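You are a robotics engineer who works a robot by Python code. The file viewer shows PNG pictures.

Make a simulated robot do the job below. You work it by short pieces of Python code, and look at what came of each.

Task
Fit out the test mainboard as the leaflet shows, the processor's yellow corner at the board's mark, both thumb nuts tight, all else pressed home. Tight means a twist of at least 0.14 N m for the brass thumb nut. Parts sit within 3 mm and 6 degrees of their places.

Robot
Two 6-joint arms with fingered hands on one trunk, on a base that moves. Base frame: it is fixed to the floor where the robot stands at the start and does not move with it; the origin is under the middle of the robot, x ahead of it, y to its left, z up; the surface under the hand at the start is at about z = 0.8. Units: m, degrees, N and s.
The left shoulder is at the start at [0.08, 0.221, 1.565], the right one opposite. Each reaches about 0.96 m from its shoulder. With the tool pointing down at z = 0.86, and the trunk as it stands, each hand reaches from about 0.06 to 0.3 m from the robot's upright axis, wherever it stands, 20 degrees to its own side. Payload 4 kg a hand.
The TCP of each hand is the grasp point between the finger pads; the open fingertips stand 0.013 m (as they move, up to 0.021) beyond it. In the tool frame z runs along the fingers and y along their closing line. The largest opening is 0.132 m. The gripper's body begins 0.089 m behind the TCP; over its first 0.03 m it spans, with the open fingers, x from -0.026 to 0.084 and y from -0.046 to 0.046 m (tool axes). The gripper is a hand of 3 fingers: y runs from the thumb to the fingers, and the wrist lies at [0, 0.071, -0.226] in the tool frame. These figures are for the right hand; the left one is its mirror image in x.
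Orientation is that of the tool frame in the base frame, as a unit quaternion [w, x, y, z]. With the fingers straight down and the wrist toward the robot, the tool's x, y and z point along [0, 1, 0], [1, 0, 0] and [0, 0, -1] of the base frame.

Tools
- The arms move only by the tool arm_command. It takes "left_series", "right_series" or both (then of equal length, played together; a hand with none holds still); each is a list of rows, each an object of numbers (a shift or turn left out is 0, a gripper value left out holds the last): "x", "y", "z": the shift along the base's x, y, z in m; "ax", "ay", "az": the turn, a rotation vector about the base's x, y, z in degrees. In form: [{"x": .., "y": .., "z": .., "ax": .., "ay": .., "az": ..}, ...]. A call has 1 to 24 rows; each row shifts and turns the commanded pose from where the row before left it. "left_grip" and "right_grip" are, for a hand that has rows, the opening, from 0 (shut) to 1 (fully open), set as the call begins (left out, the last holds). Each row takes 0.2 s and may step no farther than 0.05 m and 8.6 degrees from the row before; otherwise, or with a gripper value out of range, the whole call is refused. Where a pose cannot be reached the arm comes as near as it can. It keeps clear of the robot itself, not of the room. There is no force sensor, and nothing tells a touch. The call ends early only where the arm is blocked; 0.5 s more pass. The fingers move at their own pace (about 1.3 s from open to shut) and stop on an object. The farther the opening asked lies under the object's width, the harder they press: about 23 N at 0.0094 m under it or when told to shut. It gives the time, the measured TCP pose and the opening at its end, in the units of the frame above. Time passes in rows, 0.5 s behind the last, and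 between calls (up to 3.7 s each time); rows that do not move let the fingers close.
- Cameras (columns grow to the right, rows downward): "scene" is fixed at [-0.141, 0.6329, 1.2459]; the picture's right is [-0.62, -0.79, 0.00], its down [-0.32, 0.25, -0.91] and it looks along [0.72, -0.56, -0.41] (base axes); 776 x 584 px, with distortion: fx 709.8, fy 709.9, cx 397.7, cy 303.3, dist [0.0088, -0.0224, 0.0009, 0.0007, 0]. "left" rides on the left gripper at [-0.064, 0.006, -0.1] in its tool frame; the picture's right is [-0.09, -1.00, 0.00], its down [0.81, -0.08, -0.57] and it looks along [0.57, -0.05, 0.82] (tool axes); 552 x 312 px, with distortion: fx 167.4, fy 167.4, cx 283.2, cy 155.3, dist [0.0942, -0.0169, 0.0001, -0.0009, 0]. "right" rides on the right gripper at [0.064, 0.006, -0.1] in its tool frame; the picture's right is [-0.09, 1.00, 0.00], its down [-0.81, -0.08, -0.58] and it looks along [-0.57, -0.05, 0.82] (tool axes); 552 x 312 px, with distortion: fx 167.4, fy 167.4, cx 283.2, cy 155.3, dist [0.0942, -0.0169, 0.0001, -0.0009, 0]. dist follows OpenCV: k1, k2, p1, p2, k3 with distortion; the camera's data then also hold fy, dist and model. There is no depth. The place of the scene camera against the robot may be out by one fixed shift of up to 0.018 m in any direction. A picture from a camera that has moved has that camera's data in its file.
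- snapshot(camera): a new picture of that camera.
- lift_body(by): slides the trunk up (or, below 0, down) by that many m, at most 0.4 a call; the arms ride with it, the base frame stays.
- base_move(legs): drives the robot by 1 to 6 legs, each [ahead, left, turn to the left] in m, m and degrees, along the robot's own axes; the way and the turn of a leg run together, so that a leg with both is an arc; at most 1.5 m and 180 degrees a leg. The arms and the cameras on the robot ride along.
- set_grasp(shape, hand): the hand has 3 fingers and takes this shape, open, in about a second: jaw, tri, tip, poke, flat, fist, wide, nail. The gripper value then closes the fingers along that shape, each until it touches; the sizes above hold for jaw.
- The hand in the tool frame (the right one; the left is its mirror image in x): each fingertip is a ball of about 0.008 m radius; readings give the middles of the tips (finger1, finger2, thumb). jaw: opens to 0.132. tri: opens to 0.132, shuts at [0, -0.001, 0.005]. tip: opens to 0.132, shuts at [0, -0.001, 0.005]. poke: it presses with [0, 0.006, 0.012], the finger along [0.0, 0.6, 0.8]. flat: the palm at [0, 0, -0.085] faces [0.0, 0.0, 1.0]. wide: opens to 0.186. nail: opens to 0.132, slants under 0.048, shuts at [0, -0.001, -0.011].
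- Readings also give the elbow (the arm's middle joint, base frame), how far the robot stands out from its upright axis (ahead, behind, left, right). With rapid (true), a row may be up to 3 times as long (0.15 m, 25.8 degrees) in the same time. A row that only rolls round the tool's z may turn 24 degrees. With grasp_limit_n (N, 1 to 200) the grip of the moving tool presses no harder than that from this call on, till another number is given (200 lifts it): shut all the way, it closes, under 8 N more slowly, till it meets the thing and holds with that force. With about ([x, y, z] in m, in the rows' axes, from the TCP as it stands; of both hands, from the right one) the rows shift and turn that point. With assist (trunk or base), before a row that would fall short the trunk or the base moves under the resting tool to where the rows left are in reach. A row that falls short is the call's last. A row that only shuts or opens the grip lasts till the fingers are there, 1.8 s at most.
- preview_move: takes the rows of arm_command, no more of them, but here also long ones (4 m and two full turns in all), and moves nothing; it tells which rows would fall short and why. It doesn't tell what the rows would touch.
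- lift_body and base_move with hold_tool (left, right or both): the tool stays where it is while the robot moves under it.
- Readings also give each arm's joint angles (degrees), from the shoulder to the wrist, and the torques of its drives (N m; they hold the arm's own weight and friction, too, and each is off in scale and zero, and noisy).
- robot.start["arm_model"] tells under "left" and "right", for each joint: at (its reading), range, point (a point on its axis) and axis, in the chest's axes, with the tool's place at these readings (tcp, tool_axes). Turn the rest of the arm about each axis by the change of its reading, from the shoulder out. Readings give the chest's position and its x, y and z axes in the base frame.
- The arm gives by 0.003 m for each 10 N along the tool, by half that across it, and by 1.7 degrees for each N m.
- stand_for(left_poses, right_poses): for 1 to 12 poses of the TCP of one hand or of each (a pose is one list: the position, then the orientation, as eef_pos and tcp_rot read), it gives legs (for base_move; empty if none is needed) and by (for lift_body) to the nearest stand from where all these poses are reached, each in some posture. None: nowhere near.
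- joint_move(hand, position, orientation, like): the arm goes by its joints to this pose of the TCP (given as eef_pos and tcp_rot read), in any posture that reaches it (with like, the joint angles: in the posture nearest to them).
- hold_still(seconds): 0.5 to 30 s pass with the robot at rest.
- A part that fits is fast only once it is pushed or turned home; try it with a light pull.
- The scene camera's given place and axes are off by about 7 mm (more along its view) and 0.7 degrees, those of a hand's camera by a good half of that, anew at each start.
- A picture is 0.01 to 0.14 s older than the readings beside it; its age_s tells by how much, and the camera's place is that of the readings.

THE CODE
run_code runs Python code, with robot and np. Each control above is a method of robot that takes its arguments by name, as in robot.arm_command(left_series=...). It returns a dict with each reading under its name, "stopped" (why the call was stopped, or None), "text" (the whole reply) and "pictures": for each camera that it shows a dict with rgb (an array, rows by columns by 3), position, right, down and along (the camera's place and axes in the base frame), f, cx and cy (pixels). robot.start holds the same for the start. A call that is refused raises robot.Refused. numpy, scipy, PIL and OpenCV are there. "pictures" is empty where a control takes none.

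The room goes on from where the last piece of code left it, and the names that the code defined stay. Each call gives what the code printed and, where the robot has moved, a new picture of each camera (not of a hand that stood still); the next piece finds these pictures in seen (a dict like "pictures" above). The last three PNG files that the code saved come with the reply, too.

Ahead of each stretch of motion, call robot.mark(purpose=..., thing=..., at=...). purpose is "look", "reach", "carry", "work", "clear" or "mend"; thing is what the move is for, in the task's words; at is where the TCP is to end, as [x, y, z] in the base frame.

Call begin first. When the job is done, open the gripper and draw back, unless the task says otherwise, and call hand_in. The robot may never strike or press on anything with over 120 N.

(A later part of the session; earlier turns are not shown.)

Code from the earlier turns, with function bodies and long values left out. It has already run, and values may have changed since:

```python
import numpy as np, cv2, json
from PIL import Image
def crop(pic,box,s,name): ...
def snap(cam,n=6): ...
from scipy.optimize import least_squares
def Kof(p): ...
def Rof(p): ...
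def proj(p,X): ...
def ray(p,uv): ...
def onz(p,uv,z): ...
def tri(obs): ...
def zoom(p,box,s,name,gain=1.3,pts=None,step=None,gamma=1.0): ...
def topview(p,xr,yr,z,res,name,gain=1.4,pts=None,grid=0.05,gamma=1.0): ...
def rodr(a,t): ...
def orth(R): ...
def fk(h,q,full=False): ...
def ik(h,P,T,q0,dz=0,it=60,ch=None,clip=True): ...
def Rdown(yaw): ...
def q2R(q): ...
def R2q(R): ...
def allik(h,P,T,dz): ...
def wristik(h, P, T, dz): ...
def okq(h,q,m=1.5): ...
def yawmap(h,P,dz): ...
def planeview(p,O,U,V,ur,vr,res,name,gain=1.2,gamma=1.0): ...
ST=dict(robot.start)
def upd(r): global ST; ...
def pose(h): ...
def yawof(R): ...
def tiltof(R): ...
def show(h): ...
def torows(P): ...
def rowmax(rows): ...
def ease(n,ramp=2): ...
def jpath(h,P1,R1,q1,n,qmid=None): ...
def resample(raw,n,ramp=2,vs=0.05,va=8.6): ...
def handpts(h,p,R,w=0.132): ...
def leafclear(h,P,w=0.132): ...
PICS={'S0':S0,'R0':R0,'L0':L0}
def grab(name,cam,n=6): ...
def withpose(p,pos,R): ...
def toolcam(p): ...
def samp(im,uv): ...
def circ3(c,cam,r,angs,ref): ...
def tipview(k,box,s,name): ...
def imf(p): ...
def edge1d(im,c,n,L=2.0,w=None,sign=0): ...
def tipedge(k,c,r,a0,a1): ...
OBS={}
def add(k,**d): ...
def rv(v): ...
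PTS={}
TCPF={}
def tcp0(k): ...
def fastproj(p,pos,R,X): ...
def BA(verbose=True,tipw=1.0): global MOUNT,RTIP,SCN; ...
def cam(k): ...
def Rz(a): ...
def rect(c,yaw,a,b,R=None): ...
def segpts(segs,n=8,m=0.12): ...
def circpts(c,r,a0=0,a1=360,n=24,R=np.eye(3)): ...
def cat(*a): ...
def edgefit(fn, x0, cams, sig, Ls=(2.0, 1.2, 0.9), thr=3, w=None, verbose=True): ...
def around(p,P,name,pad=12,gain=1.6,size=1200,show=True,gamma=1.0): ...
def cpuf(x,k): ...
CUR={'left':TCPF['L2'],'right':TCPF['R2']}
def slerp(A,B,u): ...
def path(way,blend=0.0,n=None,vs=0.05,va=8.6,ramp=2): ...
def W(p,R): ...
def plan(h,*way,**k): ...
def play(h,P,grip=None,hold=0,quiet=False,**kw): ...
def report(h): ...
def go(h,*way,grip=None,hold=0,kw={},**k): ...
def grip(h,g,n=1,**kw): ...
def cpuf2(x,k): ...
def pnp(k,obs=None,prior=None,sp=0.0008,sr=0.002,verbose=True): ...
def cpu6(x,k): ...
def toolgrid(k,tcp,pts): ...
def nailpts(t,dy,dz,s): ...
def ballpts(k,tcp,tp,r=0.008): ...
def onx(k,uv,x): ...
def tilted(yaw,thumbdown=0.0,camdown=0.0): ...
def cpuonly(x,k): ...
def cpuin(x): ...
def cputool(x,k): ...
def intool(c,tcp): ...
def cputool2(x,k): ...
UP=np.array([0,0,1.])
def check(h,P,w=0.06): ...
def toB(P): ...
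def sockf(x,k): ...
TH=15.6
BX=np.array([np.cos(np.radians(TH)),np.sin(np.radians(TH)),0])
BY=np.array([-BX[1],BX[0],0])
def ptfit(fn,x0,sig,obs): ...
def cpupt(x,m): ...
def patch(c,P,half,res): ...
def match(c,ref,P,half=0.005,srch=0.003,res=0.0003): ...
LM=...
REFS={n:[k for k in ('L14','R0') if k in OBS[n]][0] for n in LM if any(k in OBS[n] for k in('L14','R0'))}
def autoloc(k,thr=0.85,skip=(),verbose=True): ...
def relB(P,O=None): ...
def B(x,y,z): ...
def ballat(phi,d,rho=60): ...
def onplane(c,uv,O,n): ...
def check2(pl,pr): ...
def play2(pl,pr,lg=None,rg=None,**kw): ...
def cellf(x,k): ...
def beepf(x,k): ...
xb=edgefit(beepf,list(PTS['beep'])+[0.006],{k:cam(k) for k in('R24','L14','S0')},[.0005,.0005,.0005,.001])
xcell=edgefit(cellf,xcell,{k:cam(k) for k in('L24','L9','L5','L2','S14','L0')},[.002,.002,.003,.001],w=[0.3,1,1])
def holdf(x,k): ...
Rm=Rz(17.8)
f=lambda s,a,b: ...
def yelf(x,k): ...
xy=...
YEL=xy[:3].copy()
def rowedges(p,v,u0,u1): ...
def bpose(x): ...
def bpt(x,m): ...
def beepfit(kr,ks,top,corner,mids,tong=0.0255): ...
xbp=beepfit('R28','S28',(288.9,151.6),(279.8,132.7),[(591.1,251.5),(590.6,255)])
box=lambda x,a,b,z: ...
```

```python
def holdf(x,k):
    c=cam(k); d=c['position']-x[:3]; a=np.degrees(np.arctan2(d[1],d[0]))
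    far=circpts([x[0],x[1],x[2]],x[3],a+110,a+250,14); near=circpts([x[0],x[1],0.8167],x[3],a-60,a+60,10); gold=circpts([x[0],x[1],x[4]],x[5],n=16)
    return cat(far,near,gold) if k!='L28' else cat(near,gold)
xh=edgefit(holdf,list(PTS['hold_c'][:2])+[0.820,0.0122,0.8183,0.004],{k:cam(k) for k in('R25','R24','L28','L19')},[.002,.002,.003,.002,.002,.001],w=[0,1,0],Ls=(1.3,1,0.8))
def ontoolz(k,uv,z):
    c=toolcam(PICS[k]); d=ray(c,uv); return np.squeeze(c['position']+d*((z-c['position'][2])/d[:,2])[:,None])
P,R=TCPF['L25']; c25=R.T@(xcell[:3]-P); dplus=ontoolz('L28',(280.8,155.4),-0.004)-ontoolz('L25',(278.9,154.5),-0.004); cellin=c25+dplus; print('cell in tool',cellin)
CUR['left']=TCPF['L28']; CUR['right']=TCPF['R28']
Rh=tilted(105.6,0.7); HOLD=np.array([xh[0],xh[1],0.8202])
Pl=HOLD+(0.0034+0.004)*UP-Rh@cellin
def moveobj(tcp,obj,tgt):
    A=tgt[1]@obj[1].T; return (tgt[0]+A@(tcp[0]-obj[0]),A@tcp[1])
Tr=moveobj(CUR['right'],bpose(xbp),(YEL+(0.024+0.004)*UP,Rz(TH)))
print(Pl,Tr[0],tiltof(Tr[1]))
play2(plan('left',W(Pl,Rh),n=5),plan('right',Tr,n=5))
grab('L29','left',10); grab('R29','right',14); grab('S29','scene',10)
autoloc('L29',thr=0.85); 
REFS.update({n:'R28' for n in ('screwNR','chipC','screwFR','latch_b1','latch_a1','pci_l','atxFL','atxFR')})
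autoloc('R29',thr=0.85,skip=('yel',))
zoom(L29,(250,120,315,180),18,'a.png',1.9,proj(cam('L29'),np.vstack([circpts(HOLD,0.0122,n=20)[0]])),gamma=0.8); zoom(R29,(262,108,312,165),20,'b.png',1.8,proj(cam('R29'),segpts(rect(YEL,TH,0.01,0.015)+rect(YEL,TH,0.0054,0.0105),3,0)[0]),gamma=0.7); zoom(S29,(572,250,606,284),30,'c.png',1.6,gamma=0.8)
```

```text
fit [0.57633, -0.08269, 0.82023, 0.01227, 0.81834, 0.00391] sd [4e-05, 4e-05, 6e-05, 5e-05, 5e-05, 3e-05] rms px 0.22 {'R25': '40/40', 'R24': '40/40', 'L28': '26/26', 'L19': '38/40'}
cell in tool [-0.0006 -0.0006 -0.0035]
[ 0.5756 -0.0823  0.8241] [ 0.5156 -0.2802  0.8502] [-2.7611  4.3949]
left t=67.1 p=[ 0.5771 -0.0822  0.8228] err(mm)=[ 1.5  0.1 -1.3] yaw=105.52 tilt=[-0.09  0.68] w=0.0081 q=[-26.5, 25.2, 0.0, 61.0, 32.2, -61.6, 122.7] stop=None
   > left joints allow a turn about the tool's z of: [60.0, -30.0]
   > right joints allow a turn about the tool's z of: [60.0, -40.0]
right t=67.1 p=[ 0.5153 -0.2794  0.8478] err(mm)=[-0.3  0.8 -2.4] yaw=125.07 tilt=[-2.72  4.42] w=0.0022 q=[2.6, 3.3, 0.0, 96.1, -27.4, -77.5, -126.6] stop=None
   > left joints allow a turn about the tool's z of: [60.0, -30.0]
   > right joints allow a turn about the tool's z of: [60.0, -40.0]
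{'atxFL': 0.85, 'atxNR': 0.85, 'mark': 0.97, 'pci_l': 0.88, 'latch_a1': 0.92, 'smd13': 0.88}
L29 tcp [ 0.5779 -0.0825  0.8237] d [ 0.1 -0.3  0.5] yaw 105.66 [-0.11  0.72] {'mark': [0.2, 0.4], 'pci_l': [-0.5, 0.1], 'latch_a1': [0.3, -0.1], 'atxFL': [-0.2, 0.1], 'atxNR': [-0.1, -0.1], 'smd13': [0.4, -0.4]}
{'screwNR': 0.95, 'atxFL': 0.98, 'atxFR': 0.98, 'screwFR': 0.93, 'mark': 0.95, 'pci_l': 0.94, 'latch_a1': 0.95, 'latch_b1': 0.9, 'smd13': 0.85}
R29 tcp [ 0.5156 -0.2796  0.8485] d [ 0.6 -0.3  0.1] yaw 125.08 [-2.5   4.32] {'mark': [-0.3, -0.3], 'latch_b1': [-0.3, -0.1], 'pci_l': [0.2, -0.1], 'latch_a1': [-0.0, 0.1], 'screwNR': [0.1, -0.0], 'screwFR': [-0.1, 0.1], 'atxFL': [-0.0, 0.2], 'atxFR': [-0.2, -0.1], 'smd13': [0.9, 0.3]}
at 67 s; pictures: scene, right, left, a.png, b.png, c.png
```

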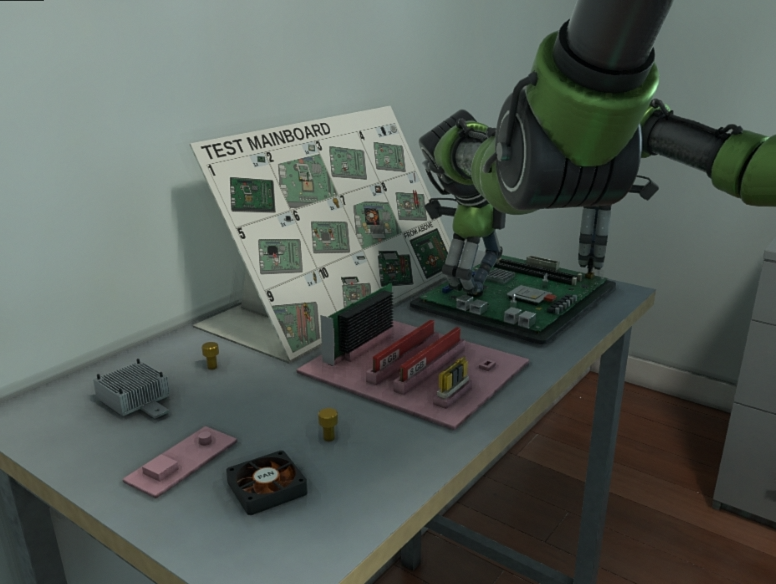

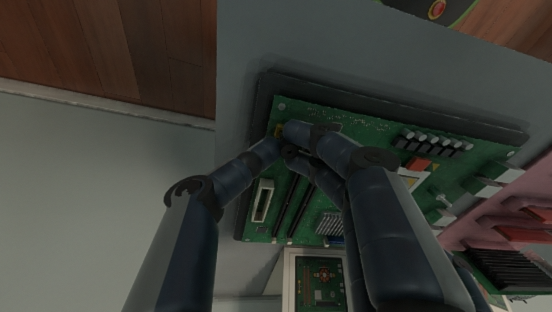

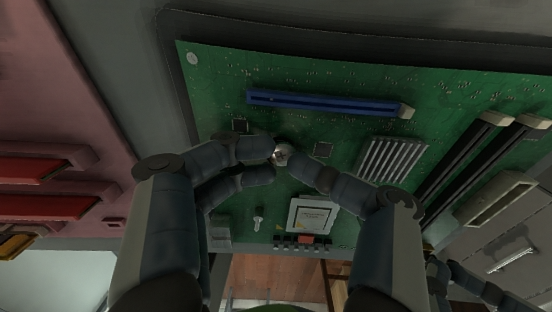

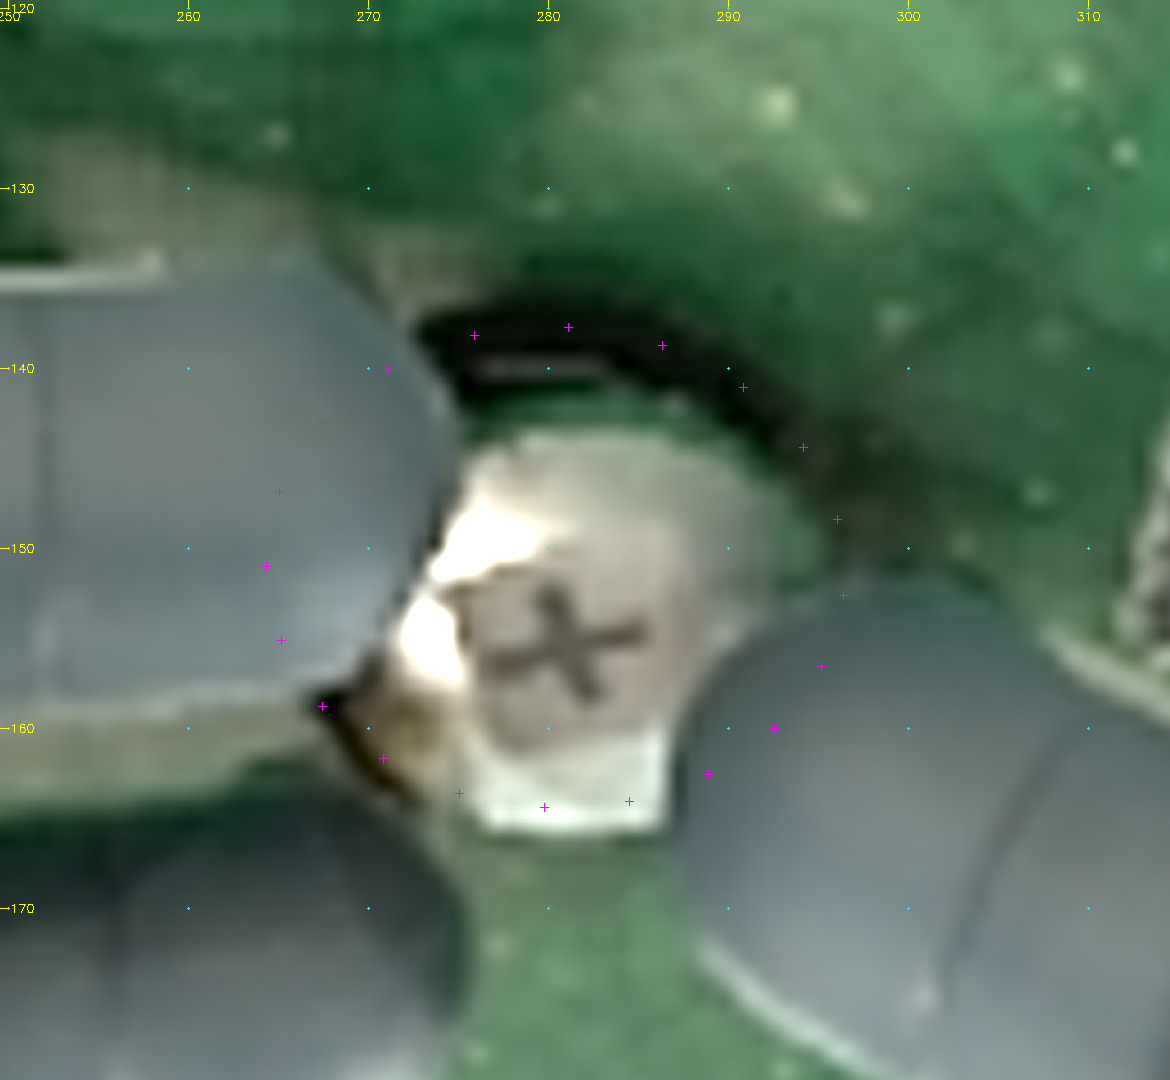

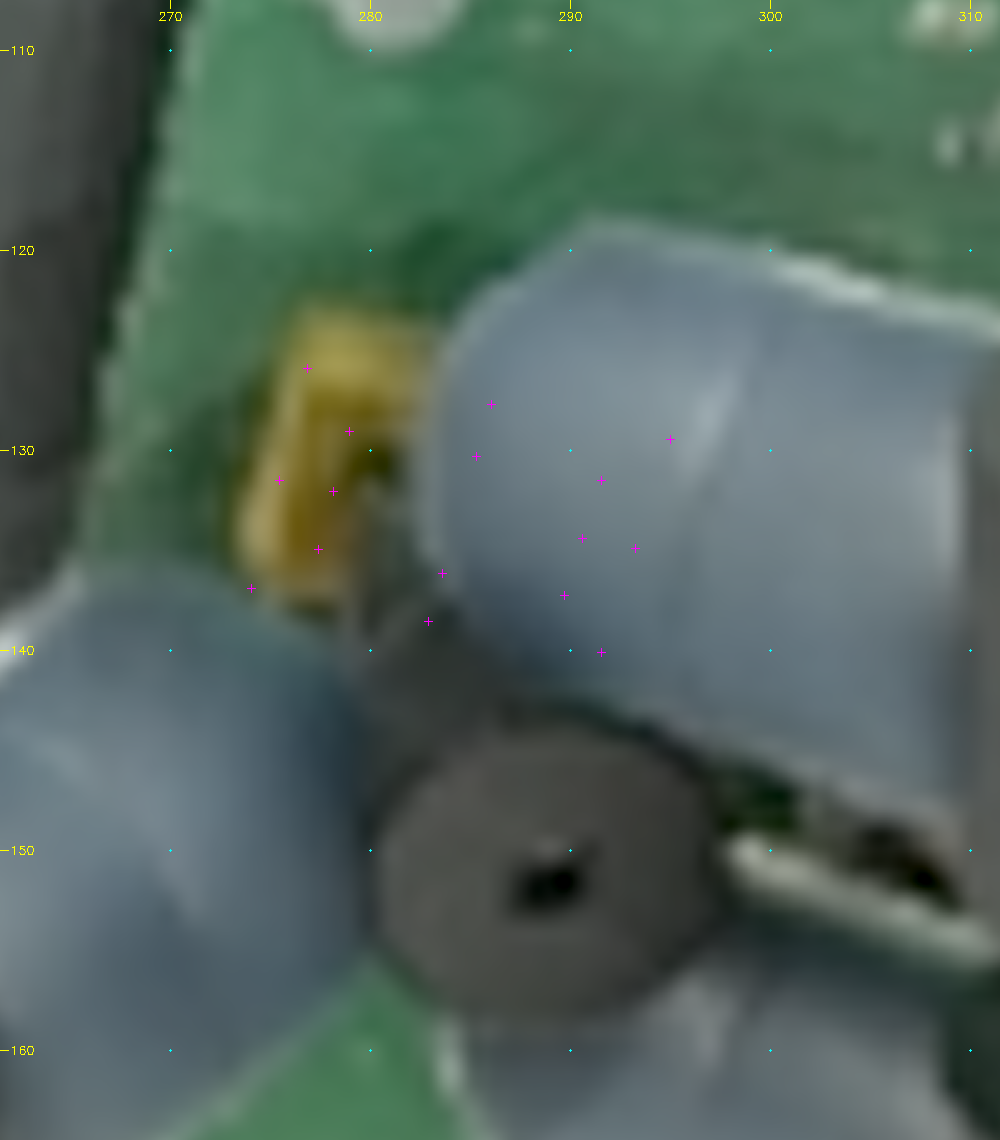

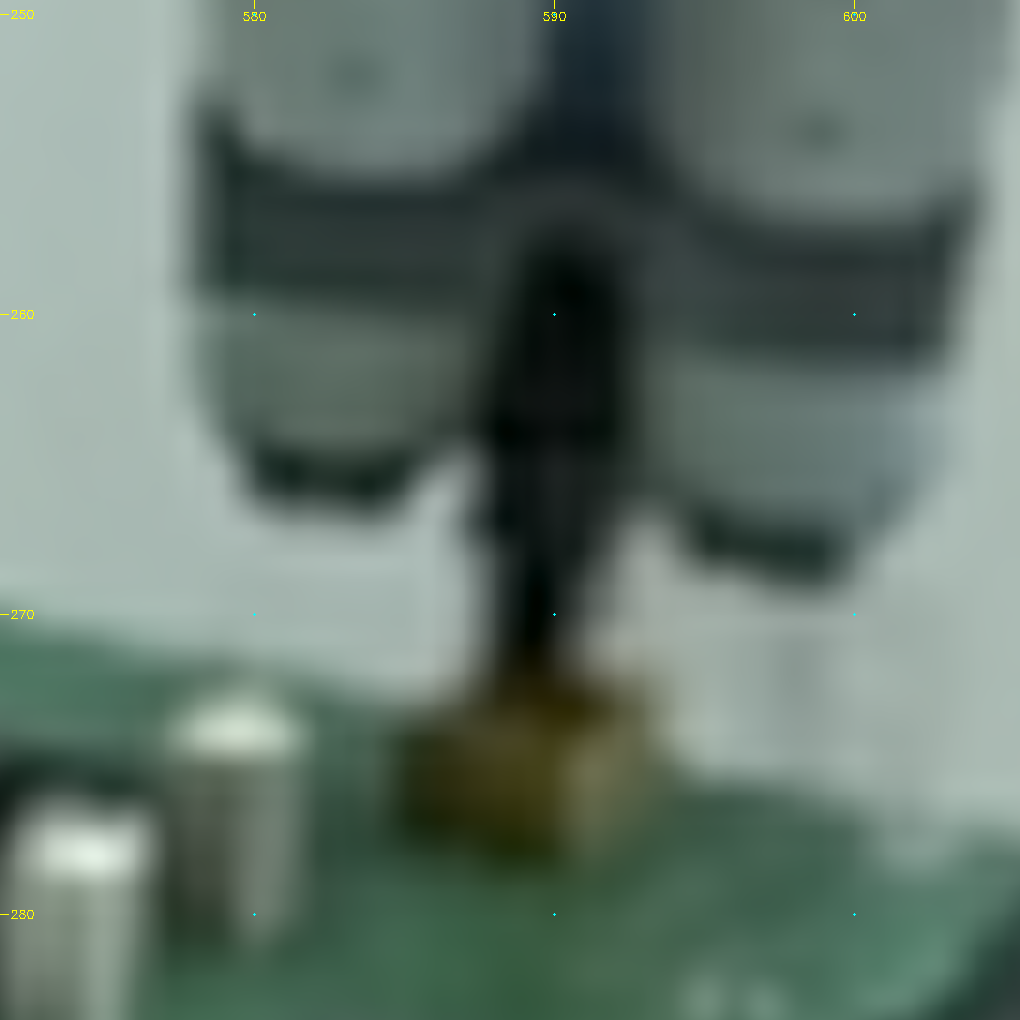

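```python
for v in (266,267,268,269,270): print(v,rowedges(S29,v,587.6,591.8))
xbp=beepfit('R29','S29',(288.9,151.6),(279.7,132.5),[(589.85,267),(589.45,270)],tong=0.024)
LM.update(chipE=0.006); REFS.update({n:'L28' for n in ('chipE','chipD','screwFL')})
for i,uv in enumerate([(253,58),(273,55),(306,59),(319,59),(338,59),(367,64),(336,98),(369,104),(262,55)]):
    n='smdb%d'%i; PTS[n]=onz(cam('L28'),uv,0.8168); OBS[n]={'L28':np.array(uv,float)}; LM[n]=0.004; REFS[n]='L28'
autoloc('L29',thr=0.75)
P,R=TCPF['L29']; print('cell top',relB(P+R@cellin,HOLD))
```

```text
266 (np.float64(587.18), np.float64(592.25))
267 (np.float64(586.87), np.float64(592.18))
268 (np.float64(587.39), np.float64(592.1))
269 (np.float64(587.59), np.float64(592.01))
270 (np.float64(587.59), np.float64(591.0))
res [-0.1 -0.3  0.1  0.2 -0.3  0.4 -0.5 -0.3 -0.1 -0.2  0.1]
top [[ 0.21  0.54 26.31]] tongue end [[0.02 0.24 2.31]] axis lean board x,y deg [0.5 0.7] yaw 15.4
{'atxNL': 0.79, 'atxFL': 0.93, 'atxNR': 0.85, 'mark': 0.97, 'pci_l': 0.86, 'smd13': 0.88, 'smd14': 0.83, 'smd15': 0.8, 'screwFL': 0.98, 'smdb0': 0.9, 'smdb1': 0.89, 'smdb2': 0.85, 'smdb3': 0.89, 'smdb4': 0.84, 'smdb5': 0.91, 'smdb6': 0.82, 'smdb7': 0.78, 'smdb8': 0.94}
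L29 tcp [ 0.5782 -0.0825  0.8233] d [ 0.4 -0.3  0.2] yaw 105.58 [-0.11  0.62] {'mark': [0.3, 0.8], 'pci_l': [-0.6, -0.4], 'latch_a1': [0.3, 0.2], 'screwFL': [0.2, 0.3], 'atxFL': [1.1, -0.3], 'atxNR': [-0.0, -0.1], 'atxNL': [-0.5, -0.3], 'smd13': [0.4, -0.2], 'smd14': [-5.3, 1.8], 'smd15': [-3.1, 1.2], 'smdb0': [-0.1, -0.1], 'smdb1': [0.1, -0.3], 'smdb2': [0.2, -0.1], 'smdb3': [-0.1, 0.1], 'smdb4': [0.1, 0.1], 'smdb5': [0.1, -0.1], 'smdb6': [0.1, -0.5], 'smdb7': [0.0, -0.2], 'smdb8': [-0.1, 0.1]}
cell top [[ 2.45 -0.9   6.66]]
at 67 s; pictures: none, as the robot has not moved
```

```python
def prune(k,lim=0.9):
    for n in list(OBS):
        if k in OBS[n] and n in PTS and np.linalg.norm(proj(cam(k),PTS[n])[0]-OBS[n][k])>lim: del OBS[n][k]
prune('L29')
def autoloc(k,thr=0.8,skip=(),verbose=False):
    for n,r in REFS.items():
        if n in skip or r==k: continue
        uv,sc=match(cam(k),cam(r),PTS[n],LM[n])
        if sc>thr: OBS[n][k]=uv
    pnp(k,verbose=False); prune(k); pnp(k,verbose=verbose); P,R=TCPF[k]
    e=[np.linalg.norm(proj(cam(k),PTS[n])[0]-OBS[n][k]) for n in OBS if k in OBS[n] and n in PTS]
    print(k,'tcp',P,'vs reading',((P-tcp0(k)[0])*1e3).round(1),'yaw %.2f'%yawof(R),tiltof(R).round(2),'n',len(e),'rms %.2f'%np.sqrt(np.mean(np.square(e))))
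    return TCPF[k]
cl,cr=CUR['left'],CUR['right']
play2(plan('left',W(cl[0]-0.0028*BX+0.0009*BY-0.0022*UP,cl[1]),n=4),plan('right',W(cr[0]-0.0002*BY-0.0085*UP,cr[1]),n=4))
grab('L30','left',10); grab('R30','right',12); grab('S30','scene',8); print(ST['right_joint torques'])
autoloc('L30'); autoloc('R30',skip=('yel',))
P,R=TCPF['L30']; print('cell top',relB(P+R@cellin,HOLD)); print('R moved',relB(TCPF['R30'][0],TCPF['R29'][0]))
zoom(L30,(250,120,315,180),18,'a.png',1.9,proj(cam('L30'),np.vstack([circpts(HOLD,0.0122,n=20)[0]])),gamma=0.8); zoom(R30,(262,108,312,165),20,'b.png',1.8,proj(cam('R30'),segpts(rect(YEL,TH,0.01,0.015)+rect(YEL,TH,0.0054,0.0105),3,0)[0]),gamma=0.7); zoom(S30,(572,250,606,284),30,'c.png',1.6,gamma=0.8)
```

```text
left t=68.1 p=[ 0.5733 -0.083   0.8214] err(mm)=[ 0.7 -0.9 -0.5] yaw=105.52 tilt=[-0.09  0.68] w=0.0081 q=[-26.8, 24.6, 0.0, 61.5, 32.1, -61.4, 122.8] stop=None
   > left joints allow a turn about the tool's z of: [60.0, -30.0]
   > right joints allow a turn about the tool's z of: [60.0, -40.0]
right t=68.1 p=[ 0.5164 -0.2801  0.8417] err(mm)=[0.8 0.3 0. ] yaw=124.97 tilt=[-2.49  4.49] w=0.0029 q=[2.7, 3.3, 0.0, 95.1, -27.5, -76.5, -126.2] stop=None
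   > left joints allow a turn about the tool's z of: [60.0, -30.0]
   > right joints allow a turn about the tool's z of: [60.0, -40.0]
[-0.16, 8.4, 0.25, 4.74, -0.14, 0.4, -0.18]
L30 tcp [ 0.5734 -0.0827  0.8212] vs reading [ 0.4  0.1 -1.2] yaw 105.62 [-0.22  0.65] n 11 rms 0.26
R30 tcp [ 0.5158 -0.2803  0.8431] vs reading [0.1 0.4 0.1] yaw 125.03 [-2.32  4.35] n 8 rms 0.24
cell top [[-2.2   0.13  4.49]]
R moved [[-0.01 -0.67 -5.38]]
at 68 s; pictures: scene, right, left, a.png, b.png, c.png
```

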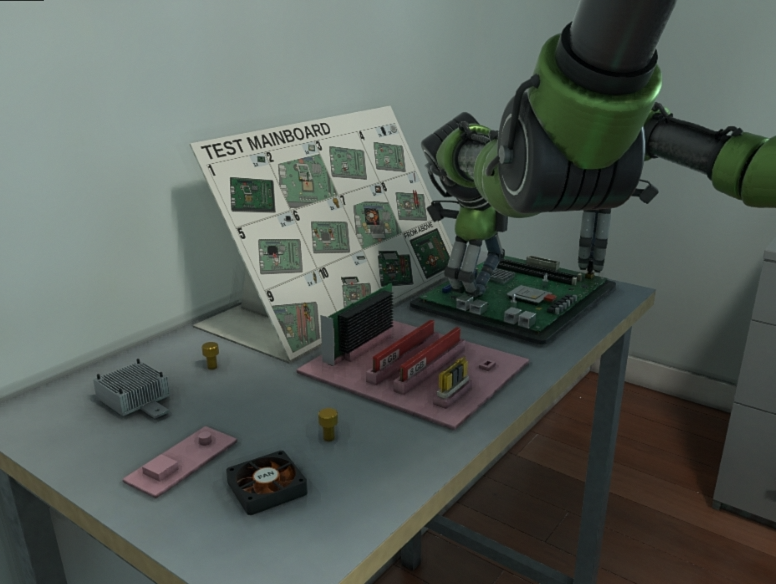

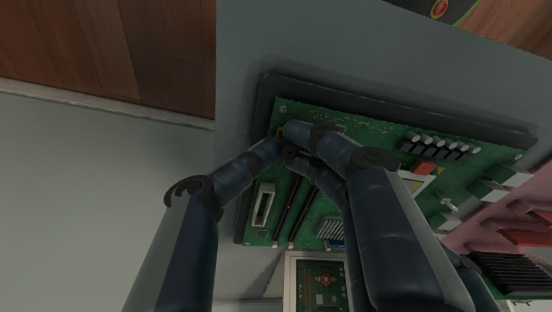

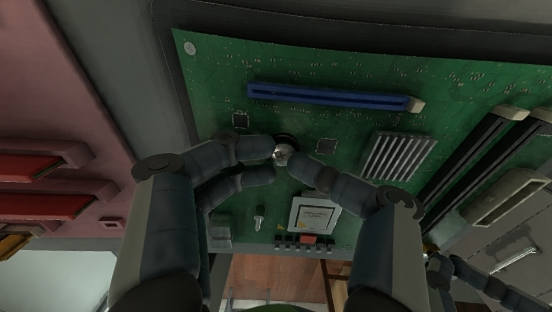

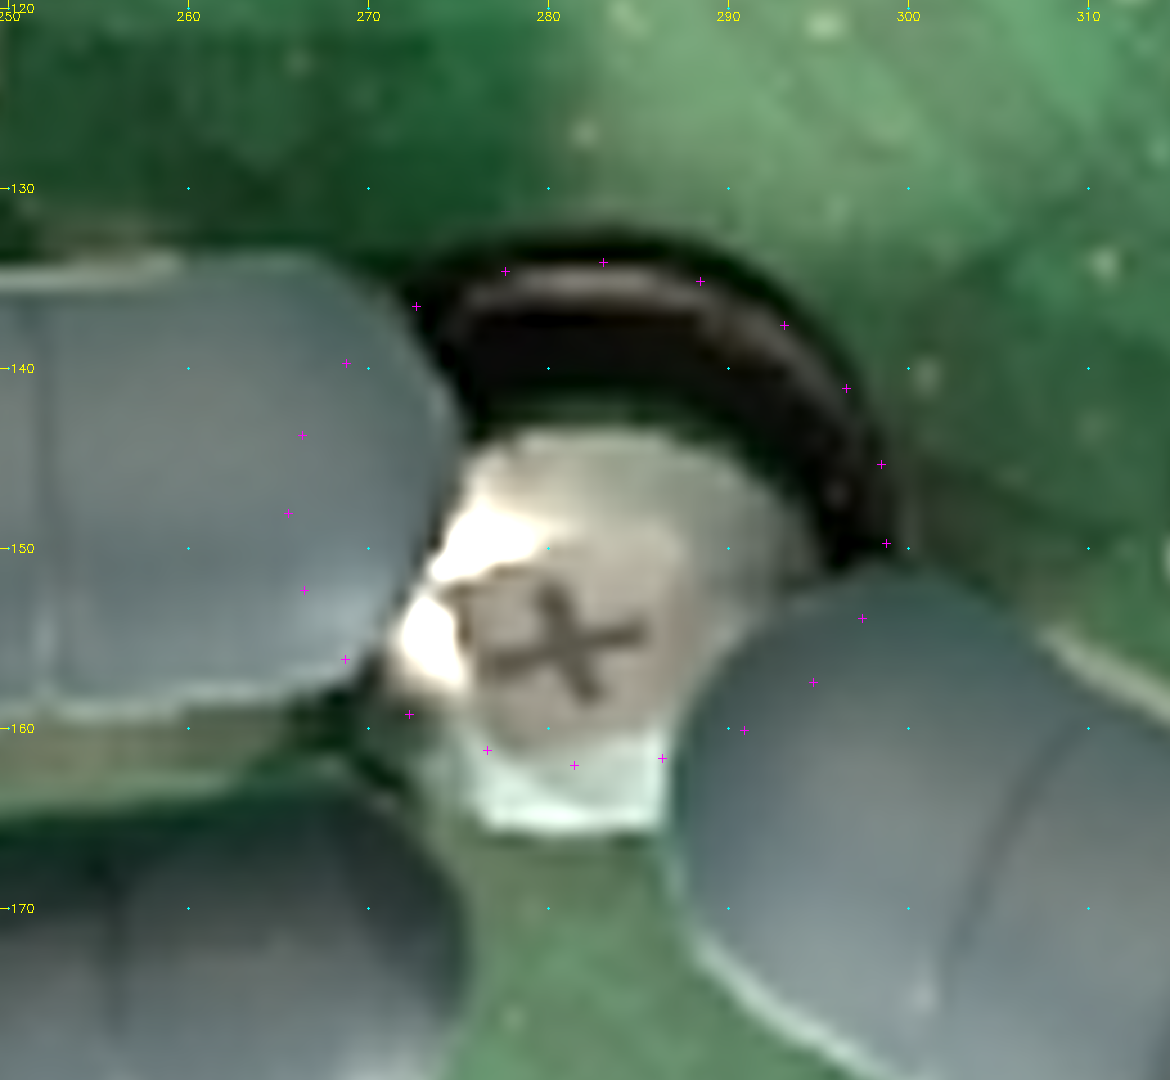

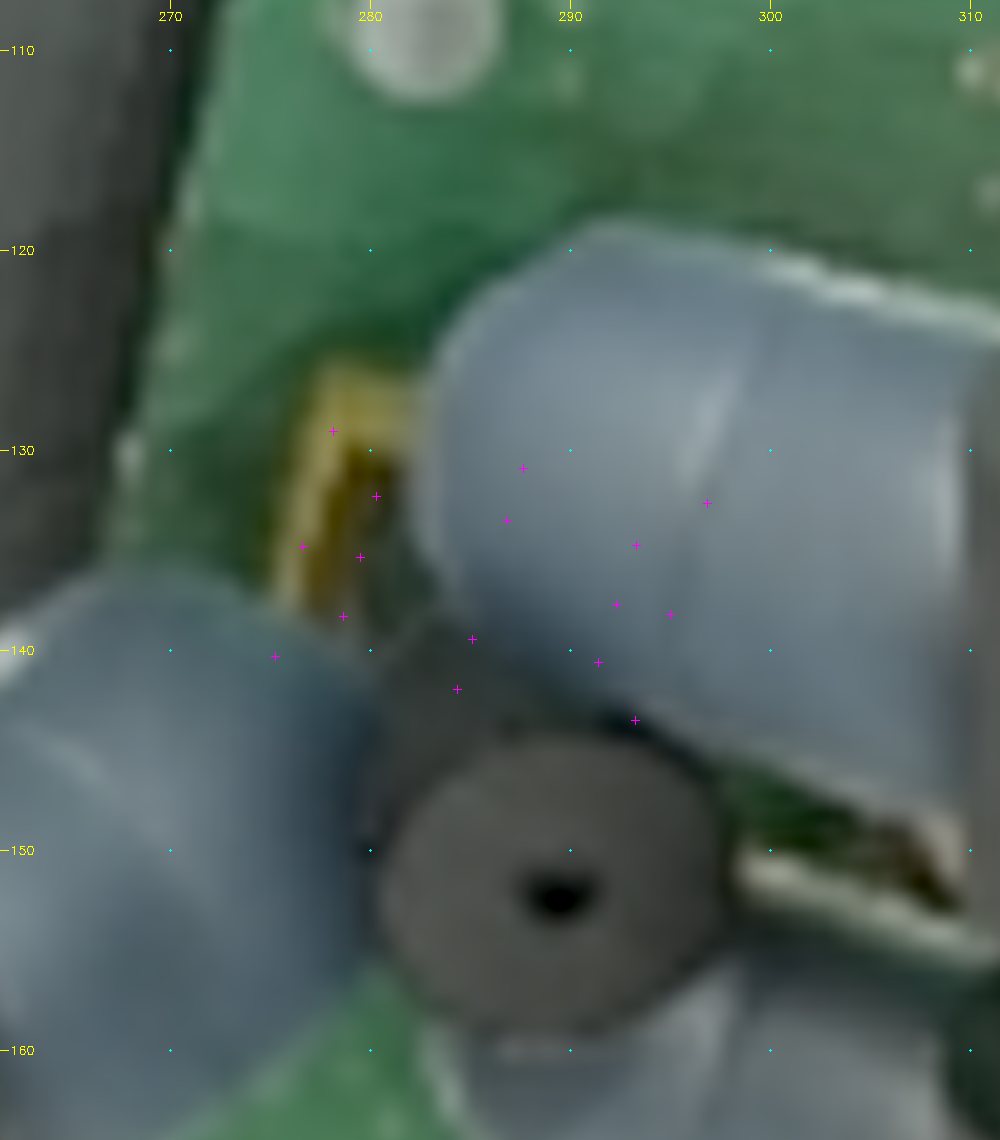

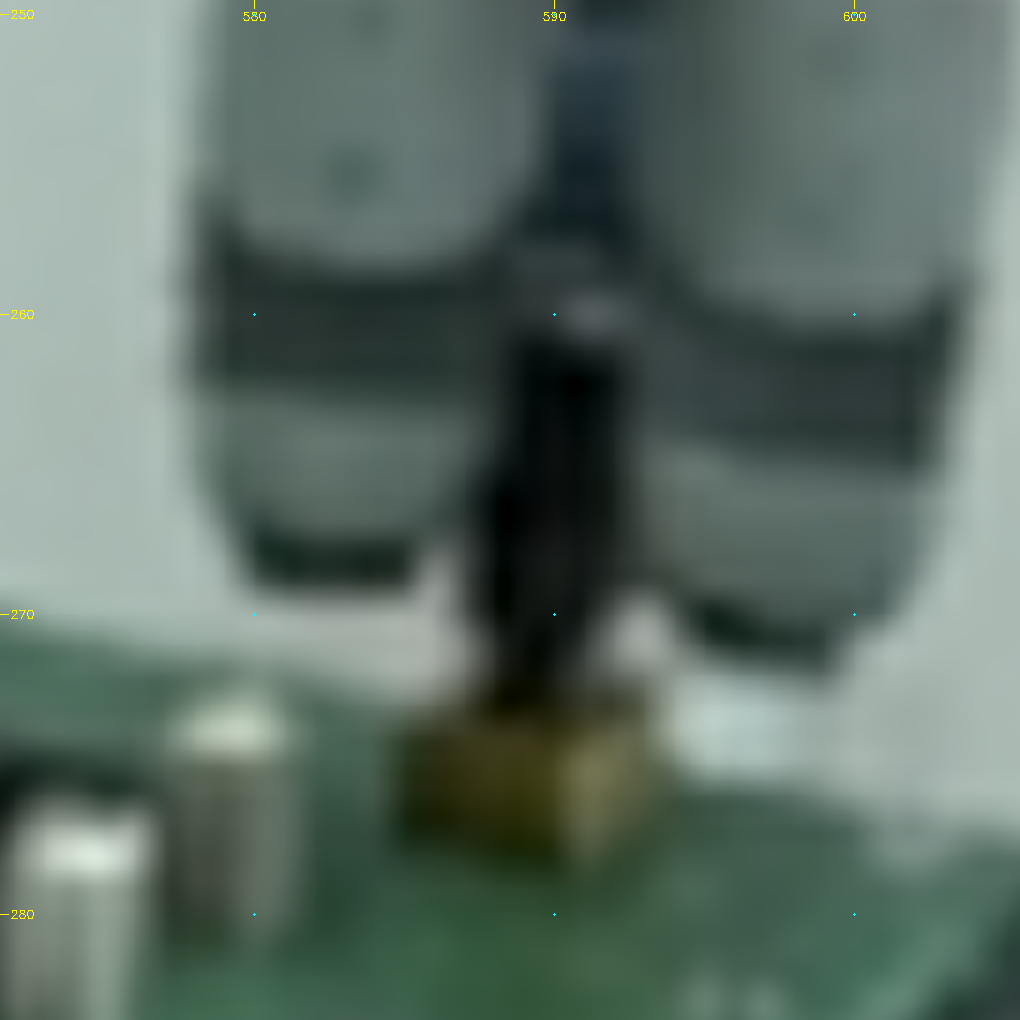

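```python
print({k:(np.round(v[0],4).tolist(),round(yawof(v[1]),2),tiltof(v[1]).round(2).tolist()) for k,v in CUR.items()})
print(list(PTS.keys())); print(list(PICS.keys()))
print(ST['text'])
Image.fromarray(PICS['L30']['rgb'].astype(np.uint8)).resize((1104,624),Image.BICUBIC).save('a.png')
Image.fromarray(PICS['R30']['rgb'].astype(np.uint8)).resize((1104,624),Image.BICUBIC).save('b.png')
Image.fromarray(PICS['S30']['rgb'].astype(np.uint8)).resize((1552,1168),Image.BICUBIC).save('c.png')
```

```text
{'left': ([0.5726, -0.0821, 0.8219], np.float64(105.6), [-0.19, 0.67]), 'right': ([0.5156, -0.2804, 0.8417], np.float64(125.25), [-2.76, 4.39])}
['cell', 'post', 'mat1', 'mat2', 'mat3', 'mat4', 'ihs1', 'ihs3', 'ihs4', 'hs_hole', 'pinA', 'pinB', 'pinC', 'pinD', 'sock_c', 'hold_c', 'mark', 'latch_a0', 'latch_b0', 'latch_b1', 'pci_l', 'yel', 'stud1', 'stud2', 'hs_hole2', 'ihs2', 'latch_a1', 'screwNR', 'screwFR', 'screwFL', 'key_a', 'key_b', 'chipA', 'chipB', 'chipC', 'chipD', 'atxFL', 'atxFR', 'atxNR', 'atxNL', 'beep', 'smd0', 'smd1', 'smd2', 'smd3', 'smd4', 'smd5', 'smd6', 'smd7', 'smd8', 'smd9', 'smd10', 'smd11', 'smd12', 'smd13', 'smd14', 'smd15', 'bmNR', 'bmNL', 'chipE', 'smdb0', 'smdb1', 'smdb2', 'smdb3', 'smdb4', 'smdb5', 'smdb6', 'smdb7', 'smdb8']
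['S0', 'R0', 'L0', 'L1', 'R1', 'L2', 'R2', 'L3', 'L4', 'S4', 'L5', 'S5', 'L6', 'S6', 'L7', 'S7', 'L8', 'S8', 'L8b', 'S8b', 'L9', 'S9', 'L10', 'S10', 'L11', 'S11', 'L12', 'S12', 'L13', 'S13', 'L14', 'S14', 'R14', 'L15', 'S15', 'L16', 'S16', 'L17', 'S17', 'L18', 'L19', 'S19', 'S20', 'L20', 'S21', 'L21', 'S22', 'L22', 'S23', 'L24', 'R24', 'S24', 'L25', 'R25', 'S25', 'L26', 'R26', 'L27', 'R27', 'S27', 'L28', 'R28', 'S28', 'L29', 'R29', 'S29', 'L30', 'R30', 'S30']
time: 68.1
left_eef_pos: [0.5733, -0.083, 0.8214]
left_tcp_rot: [0.0, -0.135, 0.991, 0.006]
left_width: 0.0081
left_shape: nail
left_fingertips: [[-0.012, 0.0129, -0.011], [0.0118, 0.011, -0.0112], [0.0004, -0.0124, -0.0129]]
left_joint angles: [-26.8, 24.6, 0.0, 61.5, 32.1, -61.4, 122.8]
left_joint torques: [0.15, 14.27, 0.17, 6.16, 0.27, 0.57, 0.25]
left_elbow: [0.2507, 0.1359, 1.1079]
right_eef_pos: [0.5164, -0.2801, 0.8417]
right_tcp_rot: [-0.009, -0.3, 0.953, 0.044]
right_width: 0.0029
right_shape: jaw
right_fingertips: [[0.0124, 0.0091, 0.0054], [-0.0123, 0.0083, 0.0045], [-0.0009, -0.0088, 0.0026]]
right_joint angles: [2.7, 3.3, 0.0, 95.1, -27.5, -76.5, -126.2]
right_joint torques: [-0.16, 8.4, 0.25, 4.74, -0.14, 0.4, -0.18]
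right_elbow: [0.14, -0.2242, 1.062]
left joints allow a turn about the tool's z of: [60.0, -30.0]
right joints allow a turn about the tool's z of: [60.0, -40.0]
trunk travel left (down, up): [-0.688, 0.152]
robot x, y, heading: [-0.0013, -0.0026, -0.2]
stands out: [0.66, 0.29, 0.316, 0.343]
chest position: [0.003, -0.0013, 1.4359]
chest axes: [[1.0, 0.0, -0.002], [0.0, 1.0, 0.0005], [0.002, -0.0005, 1.0]]
at 68 s; pictures: a.png, b.png, c.png
```

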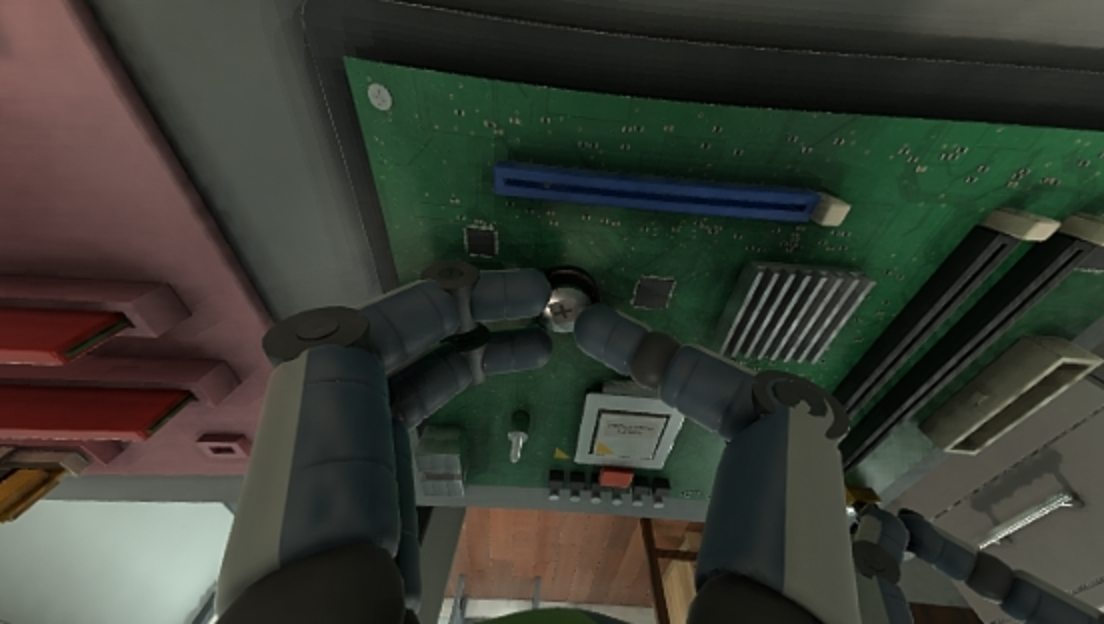

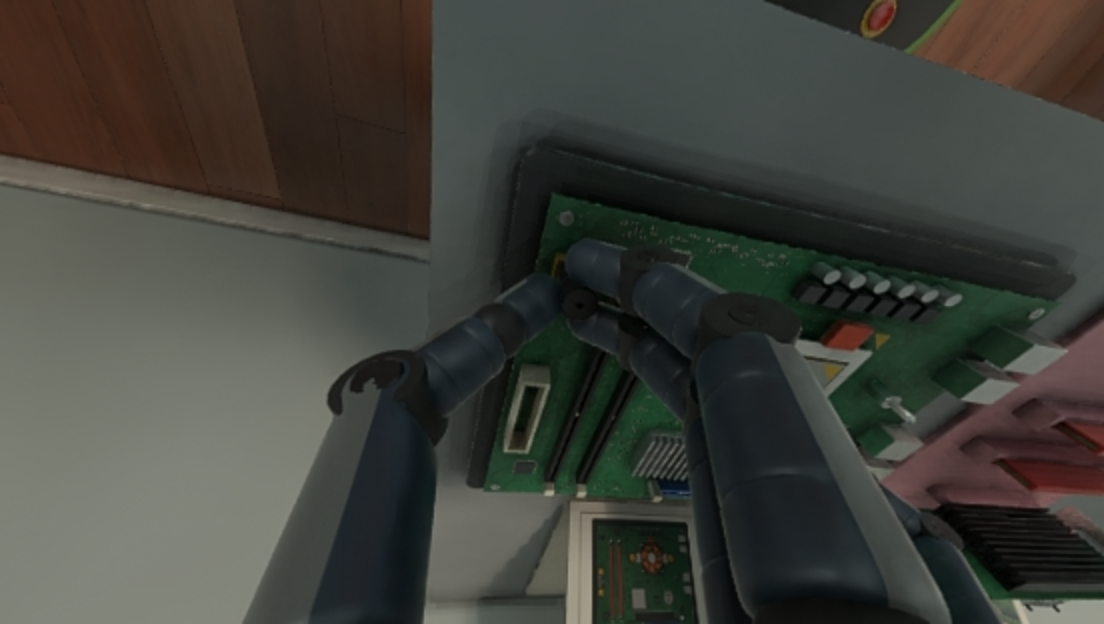

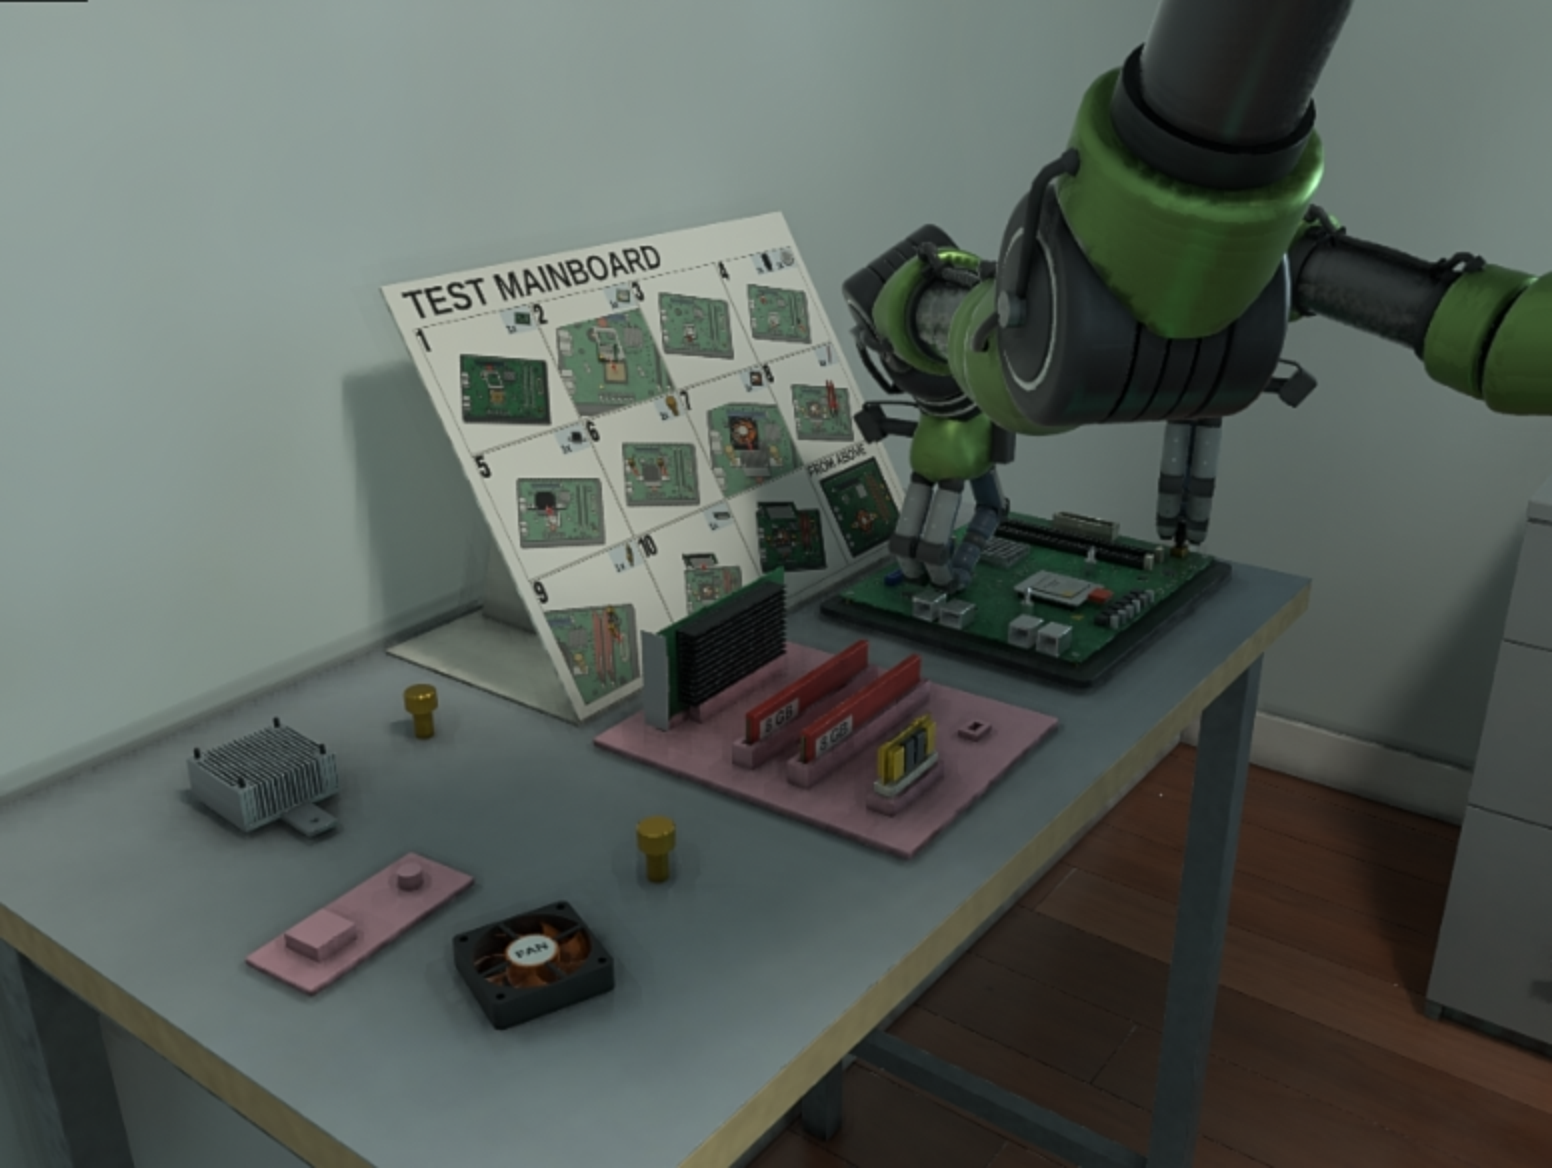

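```python
grab('L31','left',10); grab('R31','right',10); grab('S31','scene',10)
autoloc('L31',skip=('yel','hold_c')); autoloc('R31',skip=('yel',))
P,R=TCPF['L31']; c=P+R@np.array(cellin); print('cell',relB(c,HOLD))
pts=np.vstack([circpts(HOLD,0.0123,n=24)[0],circpts(c,0.010,n=16)[0]])
around(cam('L31'),pts,'a.png',pad=14,gain=1.5,gamma=0.7)
around(cam('L31'),pts,'b.png',pad=14,gain=1.5,gamma=0.7,show=False)
zoom(cam('S31'),(570,250,612,290),24,'c.png',gain=1.6,gamma=0.7)
```

```text
L31 tcp [ 0.5734 -0.0827  0.8212] vs reading [ 0.4  0.1 -1.2] yaw 105.62 [-0.22  0.65] n 11 rms 0.27
R31 tcp [ 0.5158 -0.2803  0.8431] vs reading [0.1 0.5 0.1] yaw 125.03 [-2.32  4.35] n 8 rms 0.24
cell [[-2.2   0.13  4.49]]
at 68 s; pictures: a.png, b.png, c.png
```

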